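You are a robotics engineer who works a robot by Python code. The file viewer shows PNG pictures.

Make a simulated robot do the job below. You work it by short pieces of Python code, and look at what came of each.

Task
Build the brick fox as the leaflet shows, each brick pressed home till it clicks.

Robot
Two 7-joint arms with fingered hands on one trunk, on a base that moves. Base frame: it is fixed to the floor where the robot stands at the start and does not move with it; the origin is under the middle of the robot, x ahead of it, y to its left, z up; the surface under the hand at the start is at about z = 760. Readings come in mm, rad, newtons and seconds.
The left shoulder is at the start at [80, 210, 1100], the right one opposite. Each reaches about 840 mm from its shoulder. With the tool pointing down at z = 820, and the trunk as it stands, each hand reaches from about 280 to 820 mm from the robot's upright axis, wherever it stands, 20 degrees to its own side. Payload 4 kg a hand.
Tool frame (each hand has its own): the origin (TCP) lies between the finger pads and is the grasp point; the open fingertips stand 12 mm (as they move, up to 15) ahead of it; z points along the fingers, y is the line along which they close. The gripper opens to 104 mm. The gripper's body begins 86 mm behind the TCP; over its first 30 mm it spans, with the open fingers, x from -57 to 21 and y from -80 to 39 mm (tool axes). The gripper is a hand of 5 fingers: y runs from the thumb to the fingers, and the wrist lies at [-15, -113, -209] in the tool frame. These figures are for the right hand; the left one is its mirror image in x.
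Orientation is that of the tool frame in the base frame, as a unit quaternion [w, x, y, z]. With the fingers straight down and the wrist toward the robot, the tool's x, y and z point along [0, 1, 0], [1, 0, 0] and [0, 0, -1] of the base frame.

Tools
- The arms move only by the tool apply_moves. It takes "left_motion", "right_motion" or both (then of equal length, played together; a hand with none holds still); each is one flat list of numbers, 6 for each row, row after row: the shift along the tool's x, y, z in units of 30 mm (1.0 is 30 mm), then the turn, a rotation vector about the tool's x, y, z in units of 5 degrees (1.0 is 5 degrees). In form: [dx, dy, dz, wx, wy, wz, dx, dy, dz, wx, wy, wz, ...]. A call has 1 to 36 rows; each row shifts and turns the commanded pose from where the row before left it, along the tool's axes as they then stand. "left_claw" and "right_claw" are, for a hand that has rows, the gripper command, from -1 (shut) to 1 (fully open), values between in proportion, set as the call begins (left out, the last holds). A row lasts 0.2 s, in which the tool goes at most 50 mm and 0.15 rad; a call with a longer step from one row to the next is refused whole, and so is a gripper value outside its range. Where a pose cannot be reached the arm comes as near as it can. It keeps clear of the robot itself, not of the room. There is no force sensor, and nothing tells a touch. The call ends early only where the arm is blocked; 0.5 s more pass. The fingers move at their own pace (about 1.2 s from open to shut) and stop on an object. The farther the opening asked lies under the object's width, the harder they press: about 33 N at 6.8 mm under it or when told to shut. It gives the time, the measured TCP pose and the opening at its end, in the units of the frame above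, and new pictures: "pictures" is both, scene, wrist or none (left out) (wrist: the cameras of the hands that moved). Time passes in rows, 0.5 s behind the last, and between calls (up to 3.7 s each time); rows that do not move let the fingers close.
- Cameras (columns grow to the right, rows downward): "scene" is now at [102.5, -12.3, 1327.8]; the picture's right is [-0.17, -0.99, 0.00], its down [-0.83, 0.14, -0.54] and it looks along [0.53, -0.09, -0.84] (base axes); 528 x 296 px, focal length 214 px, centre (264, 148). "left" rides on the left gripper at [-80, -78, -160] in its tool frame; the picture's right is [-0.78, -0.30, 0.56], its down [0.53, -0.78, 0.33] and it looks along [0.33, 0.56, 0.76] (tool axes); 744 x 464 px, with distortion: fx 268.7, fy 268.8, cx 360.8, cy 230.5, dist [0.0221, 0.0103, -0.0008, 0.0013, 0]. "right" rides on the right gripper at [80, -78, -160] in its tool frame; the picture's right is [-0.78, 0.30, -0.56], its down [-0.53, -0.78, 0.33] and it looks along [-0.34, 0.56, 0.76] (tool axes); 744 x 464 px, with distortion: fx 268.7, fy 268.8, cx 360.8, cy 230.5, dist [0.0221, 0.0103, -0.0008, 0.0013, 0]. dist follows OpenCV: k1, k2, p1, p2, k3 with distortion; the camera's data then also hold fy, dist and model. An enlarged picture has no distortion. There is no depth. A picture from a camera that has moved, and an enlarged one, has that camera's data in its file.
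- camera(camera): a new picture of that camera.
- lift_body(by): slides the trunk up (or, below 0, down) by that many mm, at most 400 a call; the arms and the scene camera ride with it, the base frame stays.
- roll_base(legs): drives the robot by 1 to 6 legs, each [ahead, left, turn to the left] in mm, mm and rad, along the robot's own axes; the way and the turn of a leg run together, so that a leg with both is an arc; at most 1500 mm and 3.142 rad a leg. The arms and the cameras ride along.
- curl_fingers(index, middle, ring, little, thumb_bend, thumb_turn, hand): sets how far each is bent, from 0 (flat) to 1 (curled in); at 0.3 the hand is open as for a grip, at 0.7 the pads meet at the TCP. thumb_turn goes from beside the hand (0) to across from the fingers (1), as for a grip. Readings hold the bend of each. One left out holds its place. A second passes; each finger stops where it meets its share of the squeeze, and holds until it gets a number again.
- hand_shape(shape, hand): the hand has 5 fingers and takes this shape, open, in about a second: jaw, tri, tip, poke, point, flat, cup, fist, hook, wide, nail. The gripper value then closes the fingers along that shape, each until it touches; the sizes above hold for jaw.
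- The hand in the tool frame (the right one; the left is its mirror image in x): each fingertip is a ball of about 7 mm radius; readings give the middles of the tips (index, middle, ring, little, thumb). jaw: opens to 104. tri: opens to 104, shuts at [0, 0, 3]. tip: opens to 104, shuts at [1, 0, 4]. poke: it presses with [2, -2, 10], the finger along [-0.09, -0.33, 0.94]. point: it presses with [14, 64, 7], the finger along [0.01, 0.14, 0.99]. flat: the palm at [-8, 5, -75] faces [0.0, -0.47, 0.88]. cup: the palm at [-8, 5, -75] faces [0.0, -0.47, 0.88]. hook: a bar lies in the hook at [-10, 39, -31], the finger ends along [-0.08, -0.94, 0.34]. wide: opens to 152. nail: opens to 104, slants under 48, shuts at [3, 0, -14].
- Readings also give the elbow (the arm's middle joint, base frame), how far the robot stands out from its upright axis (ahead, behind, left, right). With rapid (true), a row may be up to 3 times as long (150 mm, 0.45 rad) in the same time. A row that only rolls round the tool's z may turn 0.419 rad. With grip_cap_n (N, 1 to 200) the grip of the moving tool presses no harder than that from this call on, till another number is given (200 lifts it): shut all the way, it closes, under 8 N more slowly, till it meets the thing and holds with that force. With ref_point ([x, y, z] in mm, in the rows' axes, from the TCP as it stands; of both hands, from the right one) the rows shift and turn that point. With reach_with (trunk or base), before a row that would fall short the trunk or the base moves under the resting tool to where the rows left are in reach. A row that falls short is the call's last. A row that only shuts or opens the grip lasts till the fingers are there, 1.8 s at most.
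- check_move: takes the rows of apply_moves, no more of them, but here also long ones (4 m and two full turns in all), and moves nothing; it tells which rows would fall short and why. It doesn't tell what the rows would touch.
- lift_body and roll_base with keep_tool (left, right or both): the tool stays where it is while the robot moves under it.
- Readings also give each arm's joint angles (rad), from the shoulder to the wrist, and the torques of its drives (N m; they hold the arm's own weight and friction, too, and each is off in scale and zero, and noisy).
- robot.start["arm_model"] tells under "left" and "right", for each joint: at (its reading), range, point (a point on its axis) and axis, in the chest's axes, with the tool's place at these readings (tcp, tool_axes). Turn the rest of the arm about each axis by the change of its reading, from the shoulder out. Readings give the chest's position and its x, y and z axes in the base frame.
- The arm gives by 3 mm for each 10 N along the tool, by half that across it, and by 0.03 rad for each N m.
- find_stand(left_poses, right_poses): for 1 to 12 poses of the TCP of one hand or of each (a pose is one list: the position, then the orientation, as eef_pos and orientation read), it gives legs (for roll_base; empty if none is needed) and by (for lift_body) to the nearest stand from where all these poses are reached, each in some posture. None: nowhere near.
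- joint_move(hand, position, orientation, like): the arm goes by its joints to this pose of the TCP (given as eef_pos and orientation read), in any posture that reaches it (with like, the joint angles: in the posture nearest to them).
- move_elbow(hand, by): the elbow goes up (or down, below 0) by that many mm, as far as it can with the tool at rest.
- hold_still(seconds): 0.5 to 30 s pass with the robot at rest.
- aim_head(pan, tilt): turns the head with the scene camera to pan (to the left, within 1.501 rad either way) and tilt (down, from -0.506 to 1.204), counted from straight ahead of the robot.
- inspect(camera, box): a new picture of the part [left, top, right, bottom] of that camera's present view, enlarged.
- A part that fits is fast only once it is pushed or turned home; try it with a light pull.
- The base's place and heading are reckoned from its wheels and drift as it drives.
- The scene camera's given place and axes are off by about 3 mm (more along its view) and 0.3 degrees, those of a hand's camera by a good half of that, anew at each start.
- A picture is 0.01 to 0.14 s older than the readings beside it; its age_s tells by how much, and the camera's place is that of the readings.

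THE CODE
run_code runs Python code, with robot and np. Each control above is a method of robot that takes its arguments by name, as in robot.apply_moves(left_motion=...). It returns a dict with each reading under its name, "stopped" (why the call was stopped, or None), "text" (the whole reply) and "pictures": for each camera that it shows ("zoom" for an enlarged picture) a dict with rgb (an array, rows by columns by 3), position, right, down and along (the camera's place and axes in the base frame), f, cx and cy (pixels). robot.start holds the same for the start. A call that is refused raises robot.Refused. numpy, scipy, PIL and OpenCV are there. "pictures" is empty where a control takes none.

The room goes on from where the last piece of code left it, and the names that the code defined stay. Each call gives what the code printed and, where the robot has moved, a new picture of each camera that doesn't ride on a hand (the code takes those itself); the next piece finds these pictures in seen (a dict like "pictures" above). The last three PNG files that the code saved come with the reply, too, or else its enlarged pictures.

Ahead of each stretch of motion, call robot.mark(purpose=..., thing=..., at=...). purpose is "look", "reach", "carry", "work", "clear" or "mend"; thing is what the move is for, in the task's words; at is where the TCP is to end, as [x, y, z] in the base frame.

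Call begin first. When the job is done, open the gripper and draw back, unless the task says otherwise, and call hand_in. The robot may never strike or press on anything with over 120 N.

Request:
begin()

```text
The code runs in /workdir/runs/start0.
t: 0.0
left_eef_pos: [491.9, 202.9, 1041.9]
left_orientation: [-0.001, 0.707, 0.707, -0.001]
left_finger_gap: 103.6
left_shape: jaw
left_bend: [0.3, 0.3, 0.3, 0.3, 0.3, 0.97]
left_fingertips: [[-5.8, 57.9, 3.2], [10.6, 59.4, 3.8], [27.4, 59.0, -0.2], [42.3, 56.5, -18.9], [-0.1, -59.5, 2.5]]
left_joint angles: [0.656, 1.358, -0.716, 1.84, 0.929, -2.014, 0.677]
left_joint torques: [-0.62, 12.04, 3.42, 0.4, -0.39, 0.81, 0.04]
left_elbow: [300.4, 396.5, 1022.7]
right_eef_pos: [513.7, -291.2, 1003.4]
right_orientation: [-0.001, 0.708, 0.707, 0.0]
right_finger_gap: 103.4
right_shape: jaw
right_bend: [0.3, 0.3, 0.3, 0.3, 0.3, 0.97]
right_fingertips: [[6.1, 57.7, 2.7], [-10.6, 58.4, 5.0], [-28.5, 58.9, -0.2], [-43.4, 57.1, -19.2], [-0.3, -58.9, 3.0]]
right_joint angles: [0.648, 1.093, -0.438, 1.758, 0.637, -2.014, 0.208]
right_joint torques: [0.34, 11.89, 2.36, 2.0, -0.14, 0.8, 0.0]
right_elbow: [280.4, -374.5, 946.7]
trunk travel left (down, up): [-475.0, 365.0]
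robot x, y, heading: [-1.5, 0.4, 0.001]
stands out: [591.0, 270.0, 473.0, 440.0]
chest position: [2.7, -0.4, 1099.7]
chest axes: [[1.0, -0.0001, -0.0028], [0.0001, 1.0, 0.0002], [0.0028, -0.0002, 1.0]]
head pan, tilt: [-0.173, 0.995]
at 0 s; pictures: scene
```

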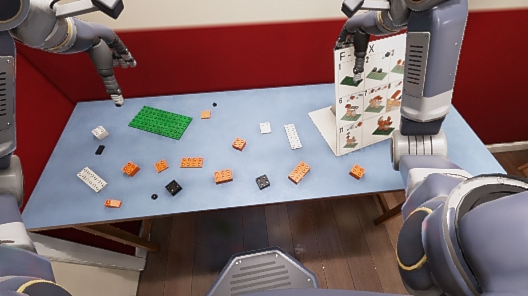

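```python
import numpy as np, cv2
from PIL import Image
print(robot.start.keys())
print(robot.start['arm_model'])
def save(p,name,s=1):
    im=Image.fromarray(p['rgb'])
    if s!=1: im=im.resize((int(im.width*s),int(im.height*s)),Image.LANCZOS)
    im.save(name)
r=robot.camera(camera='right'); pr=r['pictures']['right']; save(pr,'r.png',2)
print({k:v for k,v in pr.items() if k!='rgb'})
r=robot.camera(camera='left'); pl=r['pictures']['left']; save(pl,'l.png',2)
r=robot.inspect(camera='scene',box=[300,20,430,160]); z=r['pictures']['zoom']; save(z,'z.png'); print(z['rgb'].shape)
print(r['text'])
```

```text
dict_keys(['stopped', 'text', 't', 'left_eef_pos', 'left_orientation', 'left_finger_gap', 'left_shape', 'left_bend', 'left_fingertips', 'left_joint angles', 'left_joint torques', 'left_elbow', 'right_eef_pos', 'right_orientation', 'right_finger_gap', 'right_shape', 'right_bend', 'right_fingertips', 'right_joint angles', 'right_joint torques', 'right_elbow', 'trunk travel left (down, up)', 'robot x, y, heading', 'stands out', 'chest position', 'chest axes', 'head pan, tilt', 'pictures', 'arm_model'])
{'left': {'at': [0.65642, 1.35752, -0.71576, 1.8394, 0.92799, -2.01463, 0.67649], 'range': [[-1.8675, 1.8675], [-1.15192, 2.16421], [-2.56563, 2.56563], [0.03491, 2.56563], [-2.86234, 2.86234], [-2.00713, 2.00713], [-3.00197, 3.00197]], 'point': [[76.8, 210.2, 70.3], [77.0, 210.2, 0.3], [146.7, 263.9, -18.6], [298.9, 397.6, -77.4], [310.0, 334.0, -3.5], [371.3, 218.7, 153.2], [413.7, 218.7, 97.5]], 'axis': [[-0.0028, 0.0002, 1.0], [0.6103, -0.7922, 0.0018], [-0.7748, -0.5964, 0.2097], [0.3523, -0.6827, -0.6402], [-0.3005, 0.5653, -0.7682], [-0.4983, -0.7798, -0.379], [-0.6054, 0.0001, 0.7959]], 'slides': [False, False, False, False, False, False, False], 'tcp': [485.7, 203.7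, -55.5], 'tool_axes': [[0.0, 1.0, -0.0001], [1.0, 0.0, 0.0045], [0.0045, -0.0001, -1.0]]}, 'right': {'at': [0.64734, 1.09345, -0.43825, 1.75807, 0.63617, -2.01481, 0.20839], 'range': [[-1.8675, 1.8675], [-1.15192, 2.16421], [-2.56563, 2.56563], [0.03491, 2.56563], [-2.86234, 2.86234], [-2.00713, 2.00713], [-3.00197, 3.00197]], 'point': [[76.8, -209.8, 70.3], [77.0, -209.8, 0.3], [140.8, -258.0, -40.8], [278.2, -372.3, -153.0], [304.6, -344.2, -62.8], [395.0, -306.3, 116.1], [437.4, -306.3, 60.4]], 'axis': [[0.0028, -0.0002, -1.0], [-0.6031, -0.7977, -0.0015], [0.7098, -0.5358, -0.4574], [-0.3916, -0.8398, 0.376], [0.4432, 0.186, 0.8769], [0.1641, -0.9785, 0.1246], [0.6054, 0.0002, -0.7959]], 'slides': [False, False, False, False, False, False, False], 'tcp': [509.4, -291.2, -92.6], 'tool_axes': [[0.0005, 1.0, 0.0006], [1.0, -0.0005, 0.0045], [0.0045, 0.0006, -1.0]]}}
{'position': array([ 439.4, -211.1, 1164.6]), 'right': array([ 0.2961, -0.7775,  0.5548]), 'down': array([-0.7775, -0.5336, -0.3329]), 'along': array([ 0.5549, -0.3328, -0.7624]), 'f': 268.7, 'cx': 360.8, 'cy': 230.5, 'fy': 268.8, 'dist': array([ 0.0221,  0.0103, -0.0008,  0.0013,  0.    ]), 'model': 'radial', 'age_s': 0.014}
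(296, 528, 3)
2.11 times; it has an f, cx and cy of its own
at 0 s; pictures: r.png, l.png, z.png
```

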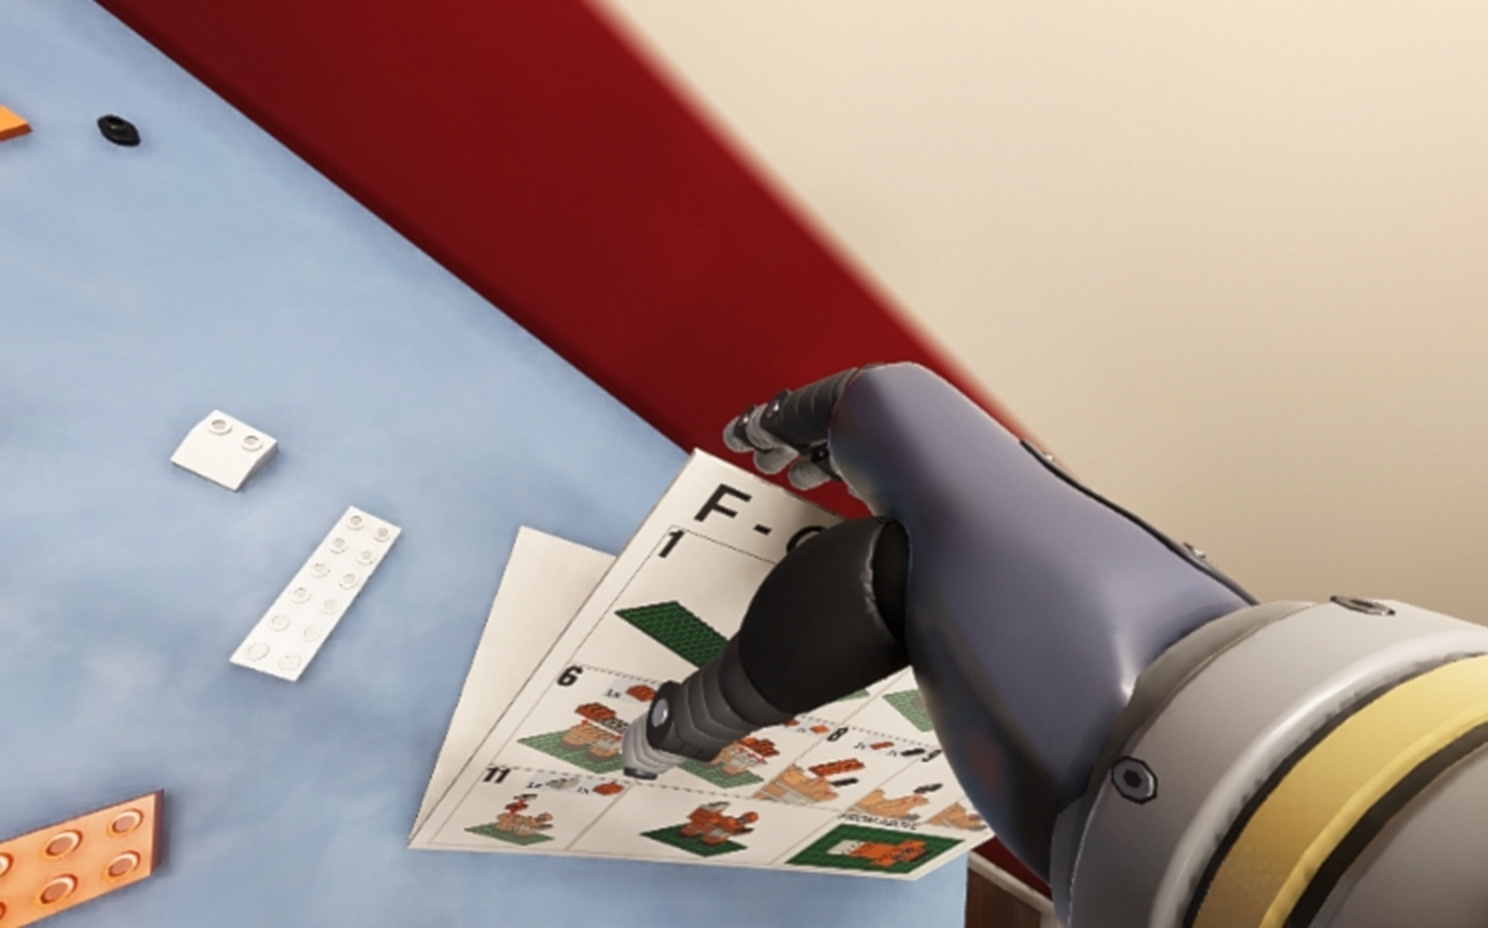

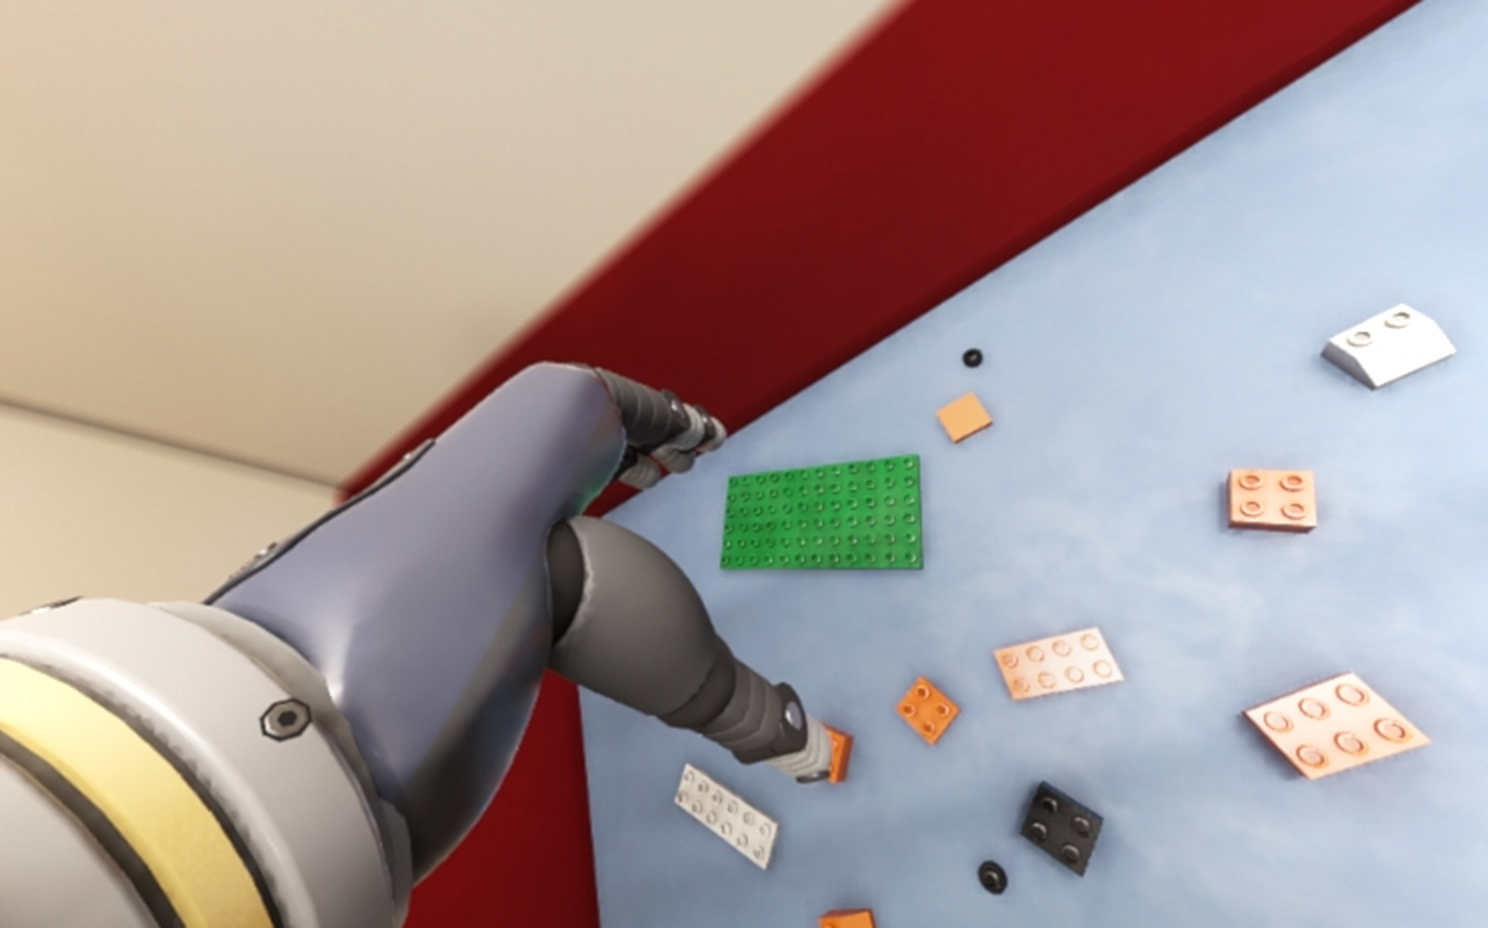

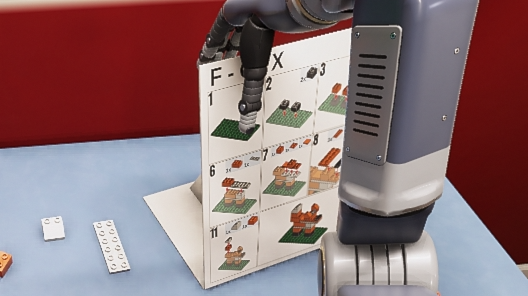

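```python
def zoom(cam,box,name=None,s=2):
    r=robot.inspect(camera=cam,box=box); z=r['pictures']['zoom']
    if name: save(z,name,s)
    return z
z1=zoom('scene',[60,90,220,220],'z1.png',3)
z2=zoom('scene',[190,90,380,210],'z2.png',3)
z3=zoom('right',[200,215,520,450],'z3.png',2)
print({k:v for k,v in z1.items() if k!='rgb'})
sc=robot.start['pictures']['scene']
print({k:v for k,v in sc.items() if k!='rgb'})
```

```text
{'position': array([ 102.5,  -12.3, 1327.8]), 'right': array([-1.721e-01, -9.851e-01,  3.000e-04]), 'down': array([-0.8279,  0.1444, -0.5419]), 'along': array([ 0.5338, -0.0935, -0.8404]), 'f': 487.7, 'cx': 546.3, 'cy': 132.1, 'age_s': 0.046}
{'position': array([ 102.5,  -12.3, 1327.8]), 'right': array([-1.721e-01, -9.851e-01,  3.000e-04]), 'down': array([-0.8279,  0.1444, -0.5419]), 'along': array([ 0.5338, -0.0935, -0.8404]), 'f': 214.2, 'cx': 264.0, 'cy': 148.0, 'age_s': 0.046}
at 0 s; pictures: z1.png, z2.png, z3.png
```

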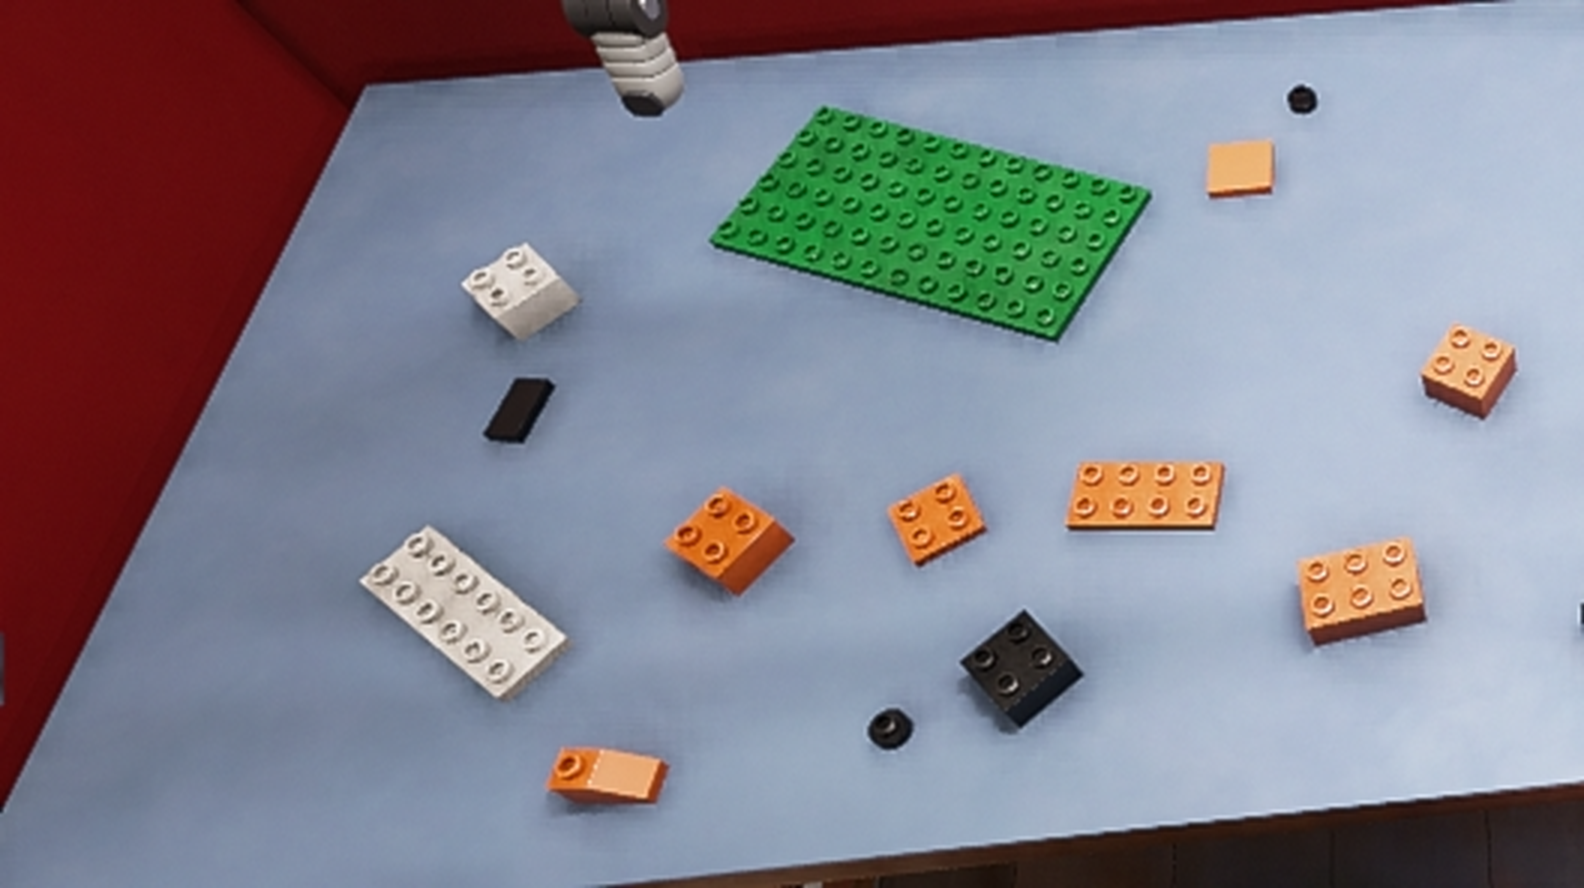

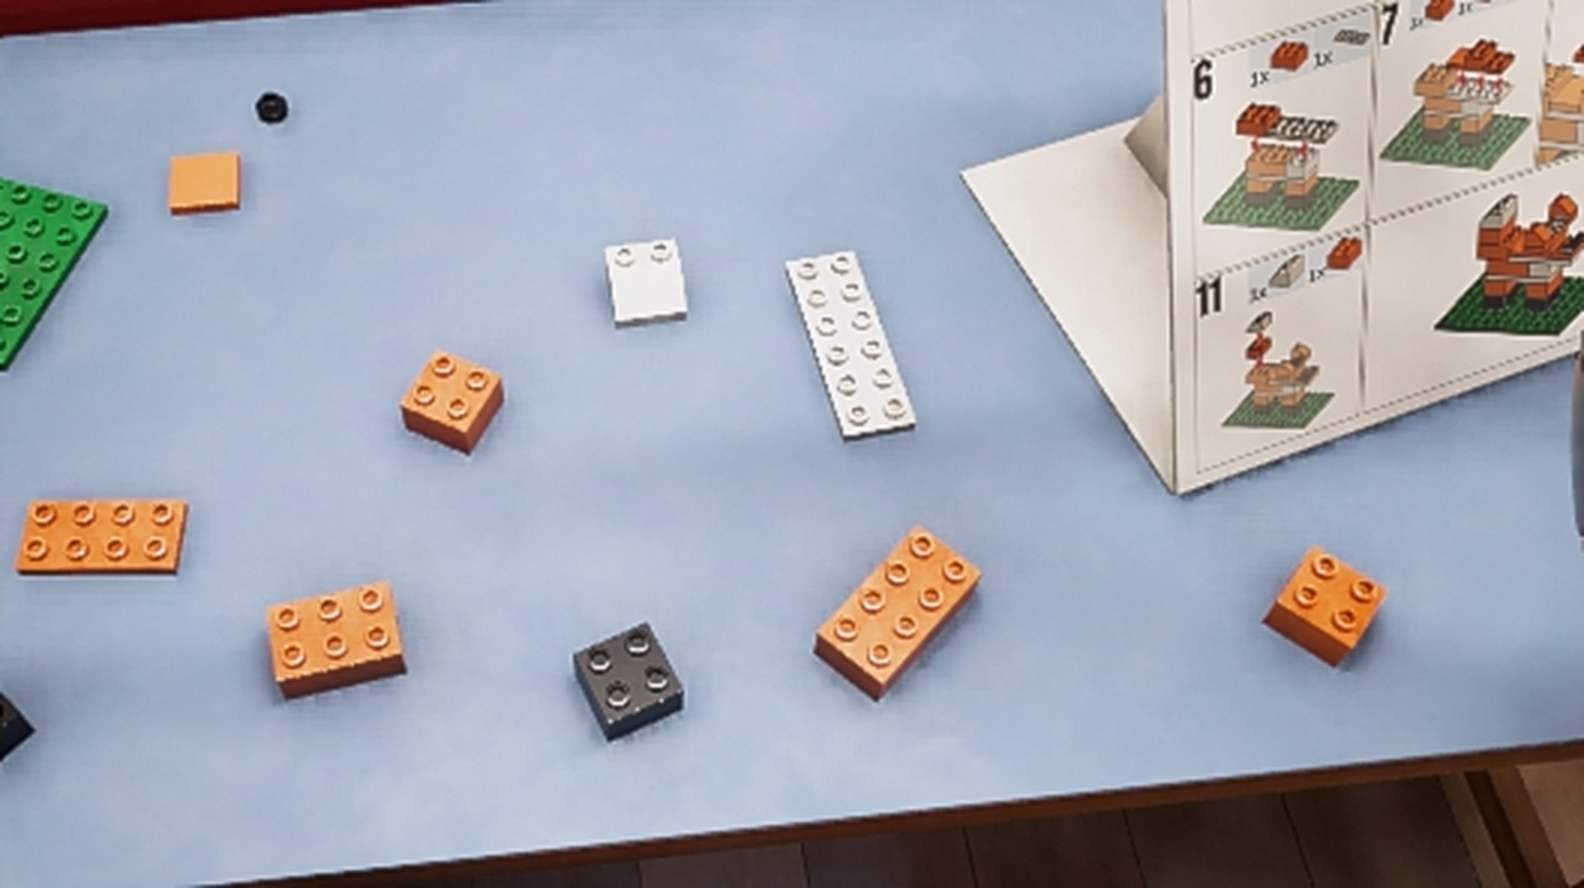

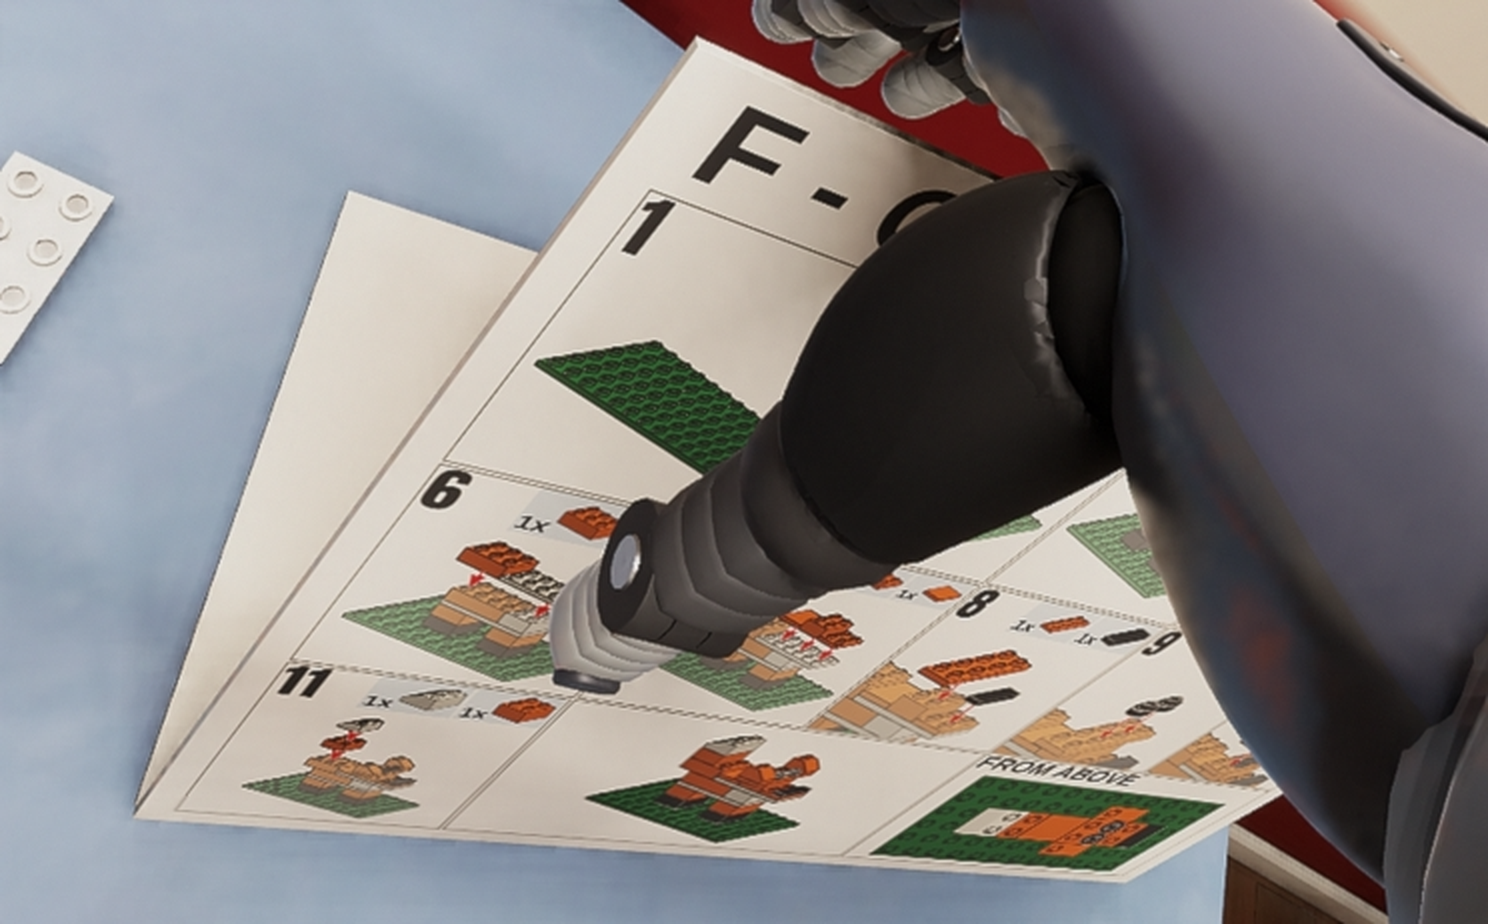

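```python
from scipy.spatial.transform import Rotation as Rot
np.set_printoptions(precision=2,suppress=True,linewidth=150)
def ray(p,u,v):
    if 'dist' in p and p.get('dist') is not None and np.any(p['dist']):
        K=np.array([[p['f'],0,p['cx']],[0,p.get('fy',p['f']),p['cy']],[0,0,1]])
        x,y=cv2.undistortPoints(np.array([[[u,v]]],float),K,np.array(p['dist']))[0,0]
    else:
        x=(u-p['cx'])/p['f']; y=(v-p['cy'])/p.get('fy',p['f'])
    d=x*np.array(p['right'])+y*np.array(p['down'])+np.array(p['along'])
    return np.array(p['position'],float),d/np.linalg.norm(d)
def onz(p,u,v,z):
    o,d=ray(p,u,v); return o+d*(z-o[2])/d[2]
def proj(p,X):
    X=np.atleast_2d(np.array(X,float))-np.array(p['position'])
    c=np.stack([X@p['right'],X@p['down'],X@p['along']],1)
    x=c[:,0]/c[:,2]; y=c[:,1]/c[:,2]
    if 'dist' in p and p.get('dist') is not None and np.any(p['dist']):
        k1,k2,p1,p2,k3=p['dist']; r2=x*x+y*y; g=1+k1*r2+k2*r2*r2+k3*r2**3
        x,y=x*g+2*p1*x*y+p2*(r2+2*x*x), y*g+p1*(r2+2*y*y)+2*p2*x*y
    return np.stack([p['cx']+p['f']*x,p['cy']+p.get('fy',p['f'])*y],1)
def tri(obs):
    A=np.zeros((3,3));b=np.zeros(3)
    for p,u,v in obs:
        o,d=ray(p,u,v); M=np.eye(3)-np.outer(d,d); A+=M;b+=M@o
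    X=np.linalg.solve(A,b)
    return X,[np.linalg.norm(np.cross(X-ray(p,u,v)[0],ray(p,u,v)[1])) for p,u,v in obs]
print('leaflet bottom left',tri([(z2,1178/3,494/3),(z3,138/2,818/2)]))
print('foot corner',tri([(z2,962/3,173/3),(z3,350/2,191/2)]))
print('top left',tri([(z,199,64),(z3,696/2,38/2)]))
print('bottom right',onz(z3,1128/2,881/2,760))
for u,v in [(822,107),(1152,190),(1057,336),(710,240)]: print('plate',onz(z1,u/3,v/3,765))
print(tri([(z1,1152/3,190/3),(pl,919/2,455/2)]),tri([(z1,710/3,240/3),(pl,721/2,568/2)]))
for u,v in [(366,86),(0,810)]: print('table',onz(z1,u/3,v/3,760))
for u,v in [(200,885),(1584,745),(500,0)]: print('table',onz(z2,u/3,v/3,760))
```

```text
leaflet bottom left (array([ 390.64, -291.14,  763.76]), [np.float64(1.4693530165201267), np.float64(1.469353016520239)])
foot corner (array([ 581.45, -254.5 ,  757.35]), [np.float64(0.4569196028681911), np.float64(0.4569196028681617)])
top left (array([ 541.11, -261.26, 1022.98]), [np.float64(1.3268881262179248), np.float64(1.3268881262180312)])
bottom right [ 471.86 -711.93  760.  ]
plate [711.48 316.11 765.  ]
plate [623.84 145.3  765.  ]
plate [540.23 188.79 765.  ]
plate [628.49 359.09 765.  ]
(array([618.87, 143.91, 770.3 ]), [np.float64(0.11586613625665243), np.float64(0.11586613625663746)]) (array([623.8 , 355.26, 769.98]), [np.float64(0.48255828058101574), np.float64(0.4825582805808911)])
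table [774.65 561.12 760.  ]
table [383.83 587.97 760.  ]
table [298.07 112.73 760.  ]
table [ 261.8 -403.7  760. ]
table [735.17 -51.35 760.  ]
at 0 s; pictures: none, as the robot has not moved
```

```python
from scipy.optimize import least_squares
AM=robot.start['arm_model']
S=dict(robot.start)
def q2R(q): return Rot.from_quat([q[1],q[2],q[3],q[0]]).as_matrix()
def R2q(R):
    x,y,z,w=Rot.from_matrix(R).as_quat(); return [w,x,y,z]
def fk(h,q,chest=None):
    m=AM[h]; p=np.array(m['tcp'],float); R=np.array(m['tool_axes']).T
    pts=[np.array(a,float) for a in m['point']]
    for i in range(6,-1,-1):
        Ri=Rot.from_rotvec(np.array(m['axis'][i])*(q[i]-m['at'][i])).as_matrix(); o=np.array(m['point'][i])
        p=o+Ri@(p-o); R=Ri@R
        for j in range(i+1,7): pts[j]=o+Ri@(pts[j]-o)
    c=np.array(S['chest position'] if chest is None else chest); C=np.array(S['chest axes']).T
    return c+C@p, C@R, [c+C@a for a in pts]
def ik(h,p,R,q0=None,chest=None):
    q0=np.array(S[h+'_joint angles'] if q0 is None else q0); rg=np.array(AM[h]['range'])
    q0=np.clip(q0,rg[:,0]+1e-3,rg[:,1]-1e-3)
    def f(q):
        a,B,_=fk(h,q,chest); return np.r_[a-p,300*Rot.from_matrix(B@R.T).as_rotvec(),1.0*(q-q0)]
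    r=least_squares(f,q0,bounds=(rg[:,0],rg[:,1]))
    return r.x,np.linalg.norm(r.fun[:6])
def Rdown(yaw,pitch=0,roll=0):
    # yaw deg: heading of tool y; pitch>0: turn about tool x ; roll about tool y
    R0=np.array([[0,1,0],[1,0,0],[0,0,-1.]]).T
    return Rot.from_euler('z',yaw,degrees=True).as_matrix()@R0@Rot.from_euler('XY',[pitch,roll],degrees=True).as_matrix()
print(fk('right',S['right_joint angles'])[:2])
for h,p in [('right',[345,-60,790]),('right',[345,-60,900]),('right',[620,250,800]),('left',[620,250,800]),('right',[500,0,800]),('left',[500,0,800]),('right',[500,0,900])]:
    out=[]
    for yaw in range(-120,121,15):
        q,e=ik(h,np.array(p,float),Rdown(yaw)); out.append(f'{yaw}:{e:.0f}')
    print(h,p,' '.join(out))
```

```text
(array([ 511.85, -291.75, 1005.55]), array([[ 0.,  1.,  0.],
       [ 1., -0.,  0.],
       [ 0.,  0., -1.]]))
right [345, -60, 790] -120:0 -105:0 -90:0 -75:0 -60:0 -45:0 -30:0 -15:0 0:0 15:0 30:0 45:0 60:0 75:0 90:0 105:0 120:0
right [345, -60, 900] -120:51 -105:21 -90:0 -75:0 -60:0 -45:0 -30:0 -15:0 0:0 15:0 30:0 45:0 60:0 75:0 90:0 105:0 120:0
right [620, 250, 800] -120:173 -105:161 -90:144 -75:125 -60:103 -45:80 -30:58 -15:37 0:20 15:8 30:3 45:5 60:15 75:30 90:50 105:72 120:94
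left [620, 250, 800] -120:25 -105:8 -90:0 -75:0 -60:0 -45:0 -30:0 -15:0 0:0 15:0 30:0 45:0 60:0 75:0 90:0 105:0 120:0
right [500, 0, 800] -120:0 -105:0 -90:0 -75:0 -60:0 -45:0 -30:0 -15:0 0:0 15:0 30:0 45:0 60:0 75:0 90:0 105:0 120:0
left [500, 0, 800] -120:0 -105:0 -90:0 -75:0 -60:0 -45:0 -30:0 -15:0 0:0 15:0 30:0 45:0 60:0 75:0 90:0 105:0 120:0
right [500, 0, 900] -120:0 -105:0 -90:0 -75:0 -60:0 -45:0 -30:0 -15:0 0:0 15:0 30:0 45:0 60:0 75:0 90:0 105:0 120:0
at 0 s; pictures: none, as the robot has not moved
```

```python
def campose(h,p,R):
    # camera in tool frame, from the start readings
    return dict(CT[h],position=p+R@CT[h]['position'],right=R@CT[h]['right'],down=R@CT[h]['down'],along=R@CT[h]['along'])
CT={}
for h,pp in [('right',pr),('left',pl)]:
    R=q2R(S[h+'_orientation']); p=np.array(S[h+'_eef_pos'])
    CT[h]={k:pp[k] for k in ['f','fy','cx','cy','dist']}
    CT[h].update(position=R.T@(pp['position']-p),right=R.T@pp['right'],down=R.T@pp['down'],along=R.T@pp['along'])
print(CT)
mask=np.zeros((464,744),np.uint8)
cv2.fillPoly(mask,[np.array([(358,210),(455,176),(625,296),(744,320),(744,464),(520,464),(450,340),(325,394),(305,370),(375,285),(365,245)])],1)
BL=np.array([391,-291,764.]);BR=np.array([472,-712,764.]);TL=np.array([541,-261,1023.])
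LP=np.array([BL+(BR-BL)*a+(TL-BL)*b for a in np.linspace(0.02,.98,11) for b in np.linspace(0.02,.88,7)])
nL=np.cross(BR-BL,TL-BL); nL/=np.linalg.norm(nL); print(nL)
res=[]
for x in [280,320,360]:
  for y in [-100,-150,-200,-250,-300,-350]:
    for zz in [880,930,980]:
      for yaw in range(-120,1,15):
        for pit in [0,-15,-30]:
          R=Rdown(yaw,pit); c=campose('right',np.array([x,y,zz],float),R)
          d=LP-c['position']
          if np.any(d@c['along']<50): continue
          uv=proj(c,LP); ok=(uv[:,0]>2)&(uv[:,0]<741)&(uv[:,1]>2)&(uv[:,1]<461)
          if not ok.all(): continue
          if mask[uv[:,1].astype(int),uv[:,0].astype(int)].any(): continue
          dist=np.linalg.norm(d,axis=1); sc_=np.min(np.abs(d@nL)/dist/dist)*1612
          res.append((round(sc_,2),x,y,zz,yaw,pit))
res.sort(reverse=True)
for pit in [0,-15,-30]:
    print([r for r in res if r[5]==pit][:12])
print(Rdown(0,-30))
```

```text
{'right': {'f': 268.7, 'fy': 268.8, 'cx': 360.8, 'cy': 230.5, 'dist': array([ 0.02,  0.01, -0.  ,  0.  ,  0.  ]), 'position': array([  80.22,  -74.64, -160.98]), 'right': array([-0.78,  0.3 , -0.56]), 'down': array([-0.54, -0.78,  0.33]), 'along': array([-0.33,  0.56,  0.76])}, 'left': {'f': 268.7, 'fy': 268.8, 'cx': 360.8, 'cy': 230.5, 'dist': array([ 0.02,  0.01, -0.  ,  0.  ,  0.  ]), 'position': array([ -79.2 ,  -78.15, -159.78]), 'right': array([-0.78, -0.29,  0.56]), 'down': array([ 0.53, -0.78,  0.33]), 'along': array([0.33, 0.56, 0.76])}}
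[-0.85 -0.16  0.51]
[(np.float64(0.83), 360, -350, 980, -60, 0), (np.float64(0.73), 280, -200, 980, -45, 0), (np.float64(0.7), 360, -300, 980, -60, 0), (np.float64(0.63), 280, -150, 980, -45, 0), (np.float64(0.59), 360, -250, 980, -60, 0), (np.float64(0.59), 320, -200, 980, -60, 0), (np.float64(0.52), 280, -100, 930, -45, 0), (np.float64(0.51), 320, -150, 980, -60, 0), (np.float64(0.5), 360, -200, 980, -60, 0), (np.float64(0.44), 320, -100, 980, -60, 0)]
[(np.float64(0.91), 320, -350, 980, -60, -15), (np.float64(0.79), 360, -350, 980, -60, -15), (np.float64(0.77), 320, -300, 980, -60, -15), (np.float64(0.75), 280, -250, 980, -60, -15), (np.float64(0.69), 320, -300, 980, -75, -15), (np.float64(0.66), 360, -300, 980, -60, -15), (np.float64(0.66), 320, -250, 980, -60, -15), (np.float64(0.64), 280, -200, 980, -60, -15), (np.float64(0.61), 360, -300, 930, -60, -15), (np.float64(0.58), 320, -250, 980, -75, -15), (np.float64(0.57), 360, -300, 980, -75, -15), (np.float64(0.56), 320, -200, 980, -60, -15)]
[(np.float64(1.07), 280, -350, 980, -45, -30), (np.float64(0.98), 320, -350, 980, -45, -30), (np.float64(0.92), 280, -300, 980, -45, -30), (np.float64(0.85), 320, -350, 980, -60, -30), (np.float64(0.82), 280, -300, 980, -60, -30), (np.float64(0.73), 360, -350, 980, -60, -30), (np.float64(0.72), 320, -300, 980, -60, -30), (np.float64(0.7), 280, -250, 980, -60, -30), (np.float64(0.65), 280, -250, 930, -60, -30), (np.float64(0.61), 360, -300, 980, -60, -30), (np.float64(0.61), 320, -250, 980, -60, -30), (np.float64(0.61), 320, -300, 980, -75, -30)]
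[[ 0.    0.87  0.5 ]
 [ 1.    0.    0.  ]
 [ 0.    0.5  -0.87]]
at 0 s; pictures: none, as the robot has not moved
```

```python
r=robot.camera(camera='right'); print(r.keys(), r['text']); print(r['pictures']['right']['position'])
ex=(BR-BL)/np.linalg.norm(BR-BL); ey=np.cross(nL,ex); print(ex,ey)
def rect(cam,pic,a0,a1,b0,b1,ppm=8):
    # leaflet region a (along width), b (up) in mm
    P=np.array([BL+ex*a+ey*b for a in (a0,a1) for b in (b0,b1)])
    uv=proj(pic,P); H,W=pic['rgb'].shape[:2]
    box=[max(0,int(uv[:,0].min())-1),max(0,int(uv[:,1].min())-1),min(W,int(uv[:,0].max())+2),min(H,int(uv[:,1].max())+2)]
    zz=zoom(cam,box)
    A,B=np.meshgrid(np.arange(a0,a1,1/ppm),np.arange(b1,b0,-1/ppm))
    X=BL+A.reshape(-1,1)*ex+B.reshape(-1,1)*ey
    m=proj(zz,X).astype(np.float32)
    return cv2.remap(zz['rgb'],m[:,0].reshape(A.shape),m[:,1].reshape(A.shape),cv2.INTER_CUBIC)
Image.fromarray(rect('right',pr,0,440,-10,310,3.5)).save('a.png')
Image.fromarray(rect('right',pr,240,430,0,190,7)).save('b.png')
Image.fromarray(np.hstack([rect('right',pr,0,110,0,100,7),rect('right',pr,110,250,0,100,7)])).save('c.png')
```

```text
dict_keys(['stopped', 'text', 'taken', 'pictures']) taken
[ 439.4 -211.1 1164.6]
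[ 0.19 -0.98  0.  ] [0.5  0.1  0.86]
at 0 s; pictures: a.png, b.png, c.png
```

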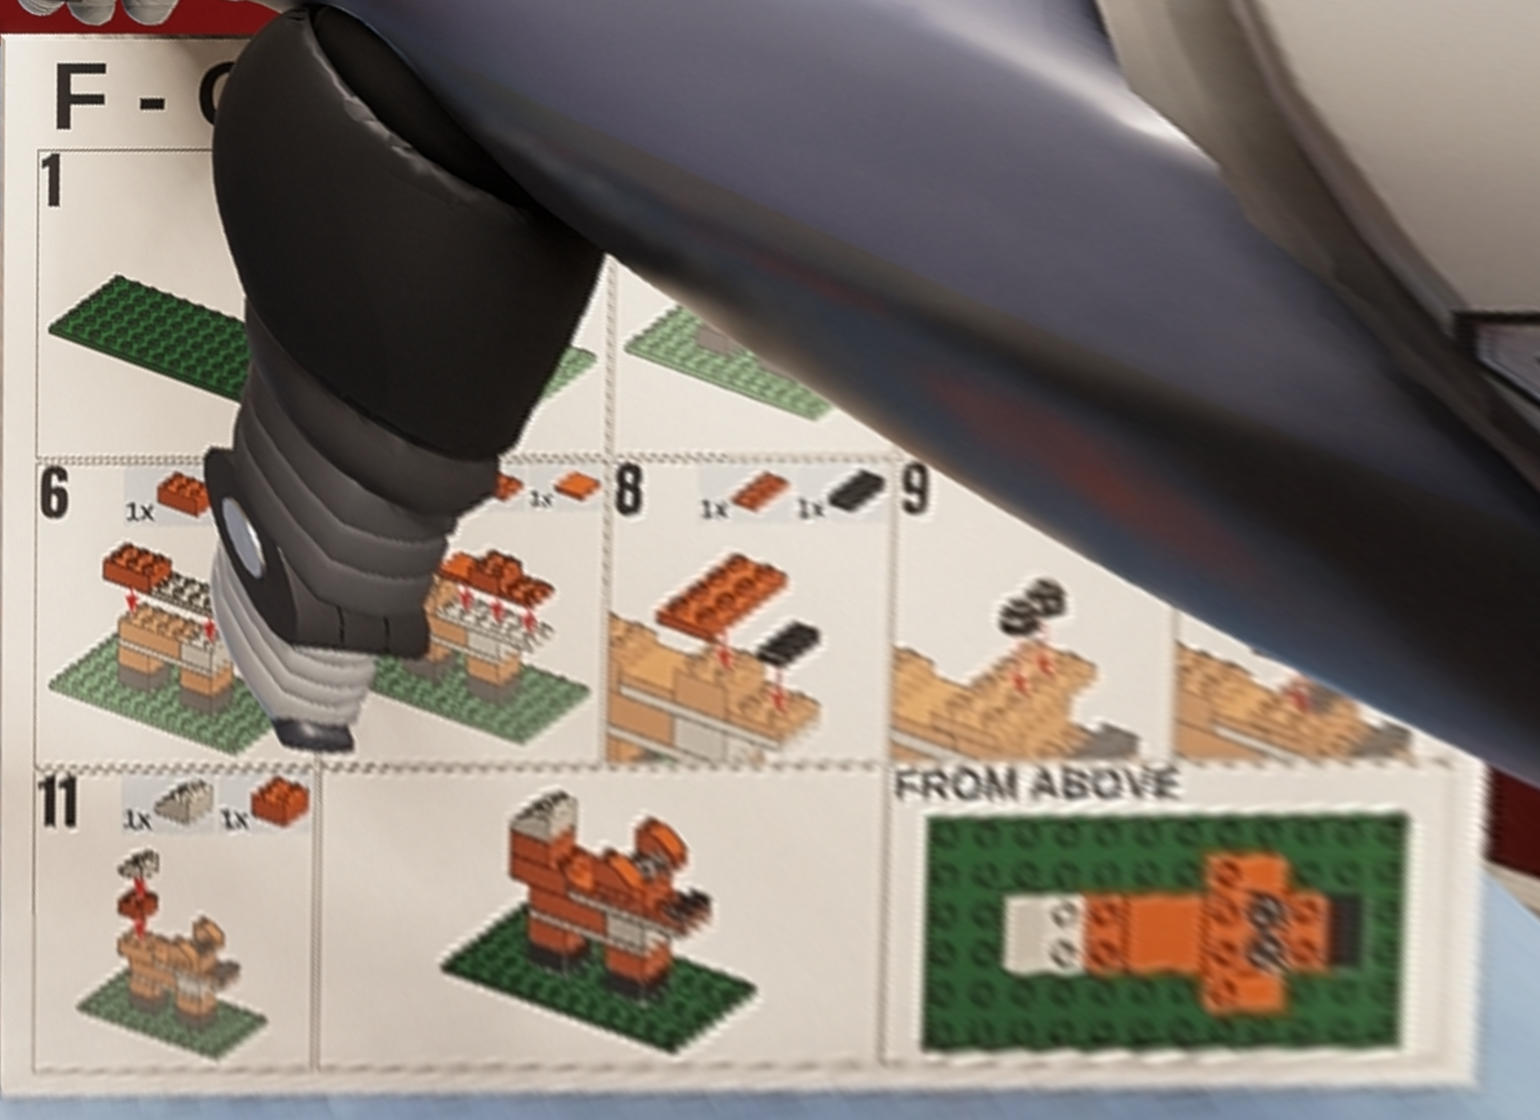

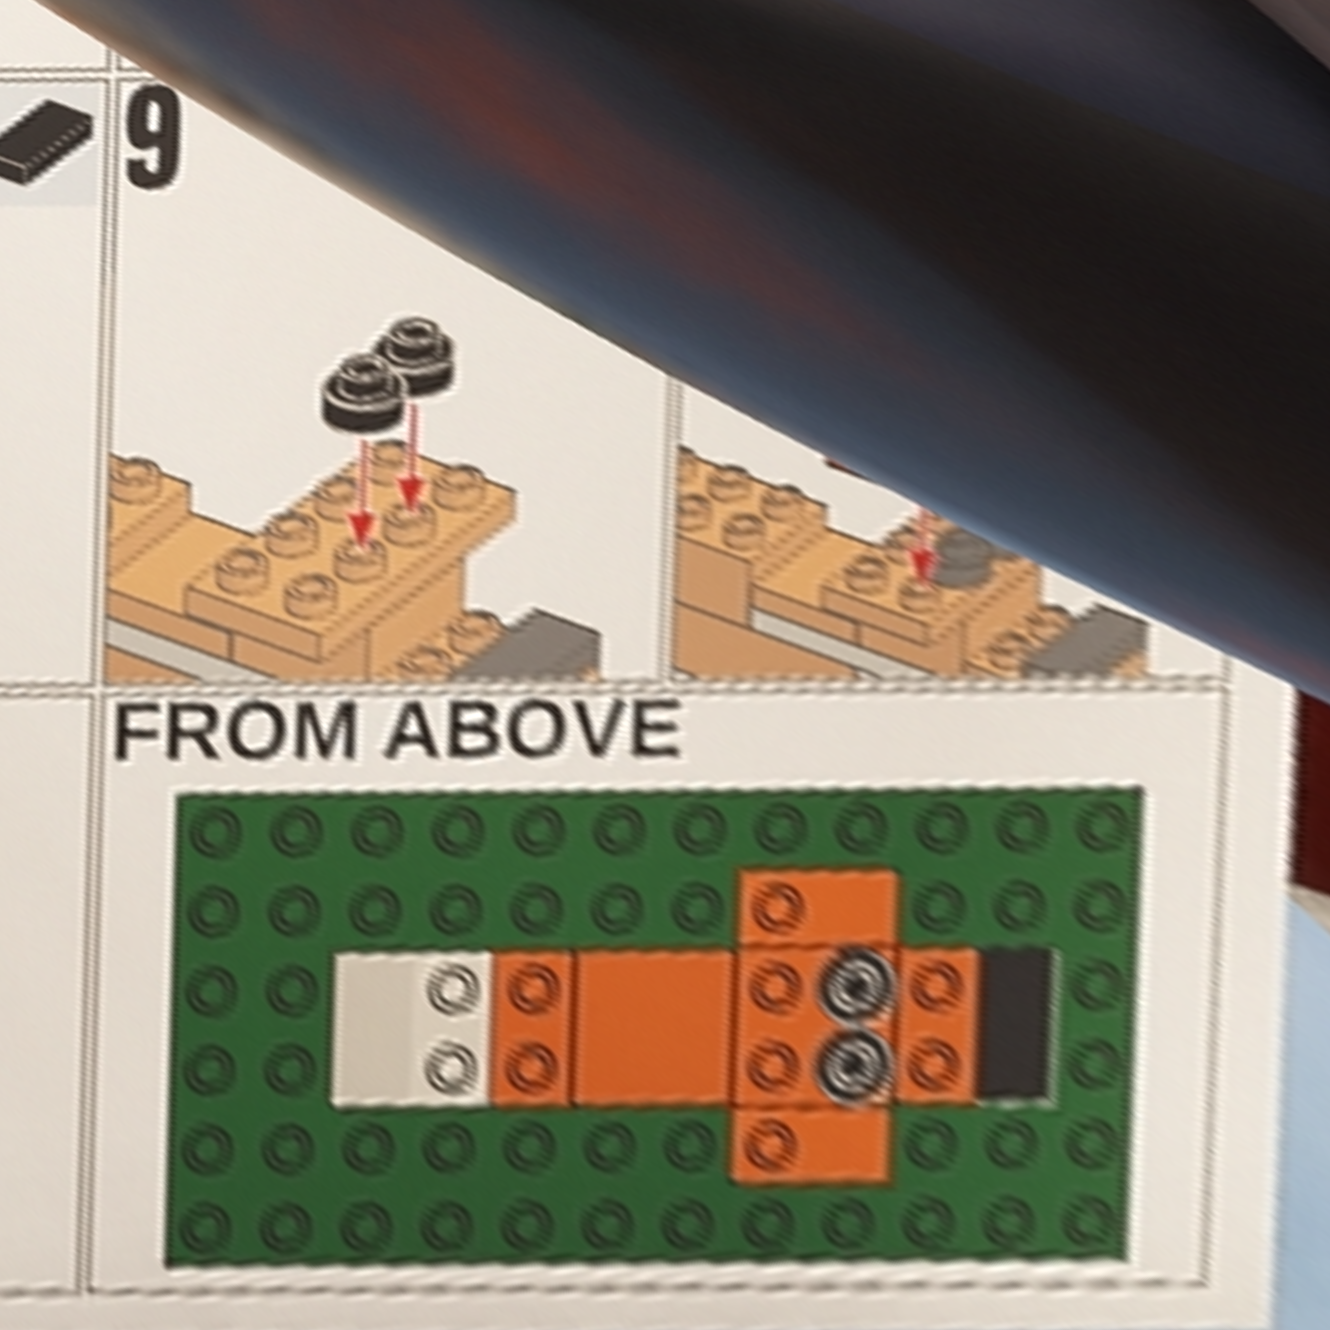

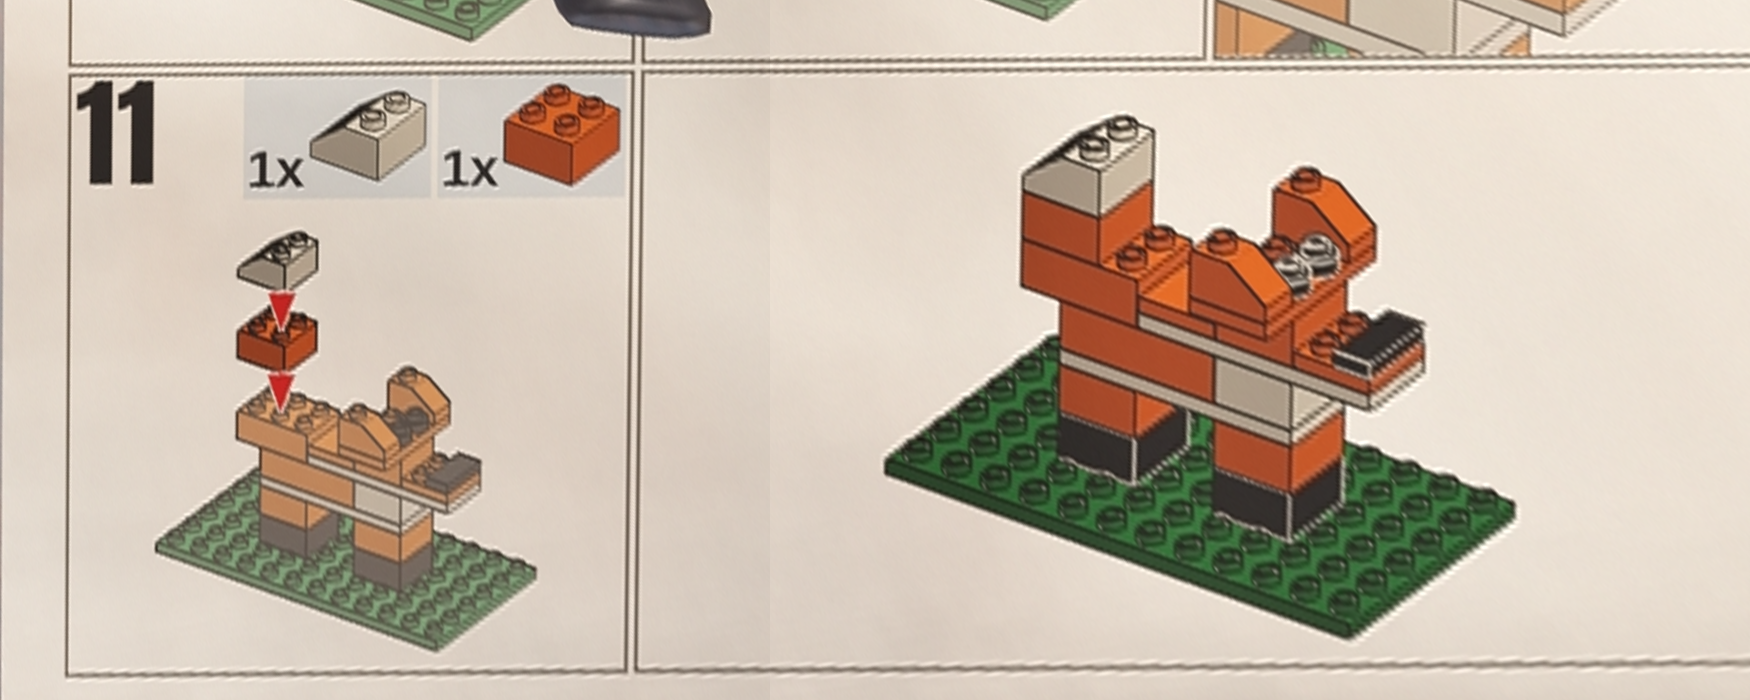

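```python
za=zoom('scene',[0,100,330,296],'a.png',3)
zb=zoom('scene',[300,90,528,260],'b.png',3)
zc=zoom('left',[150,150,450,464],'c.png',2)
print('left wall', tri([(z1,366/3,86/3),(pl,575/2,515/2)]))
for u,v in [(40,255),(135,290),(30,233),(140,268)]: print(onz(sc,u,v,0),onz(sc,u,v,100))
```

```text
left wall (array([892.56, 650.1 , 655.4 ]), [np.float64(12.100486449218158), np.float64(12.100486449218103)])
[ 461.16 1192.91    0.  ] [ 434.15 1102.15  100.  ]
[200.56 646.71   0.  ] [193.17 597.08 100.  ]
[ 597.11 1295.62    0.  ] [ 559.86 1197.12  100.  ]
[299.34 634.88   0.  ] [284.52 586.14 100.  ]
at 0 s; pictures: a.png, b.png, c.png
```

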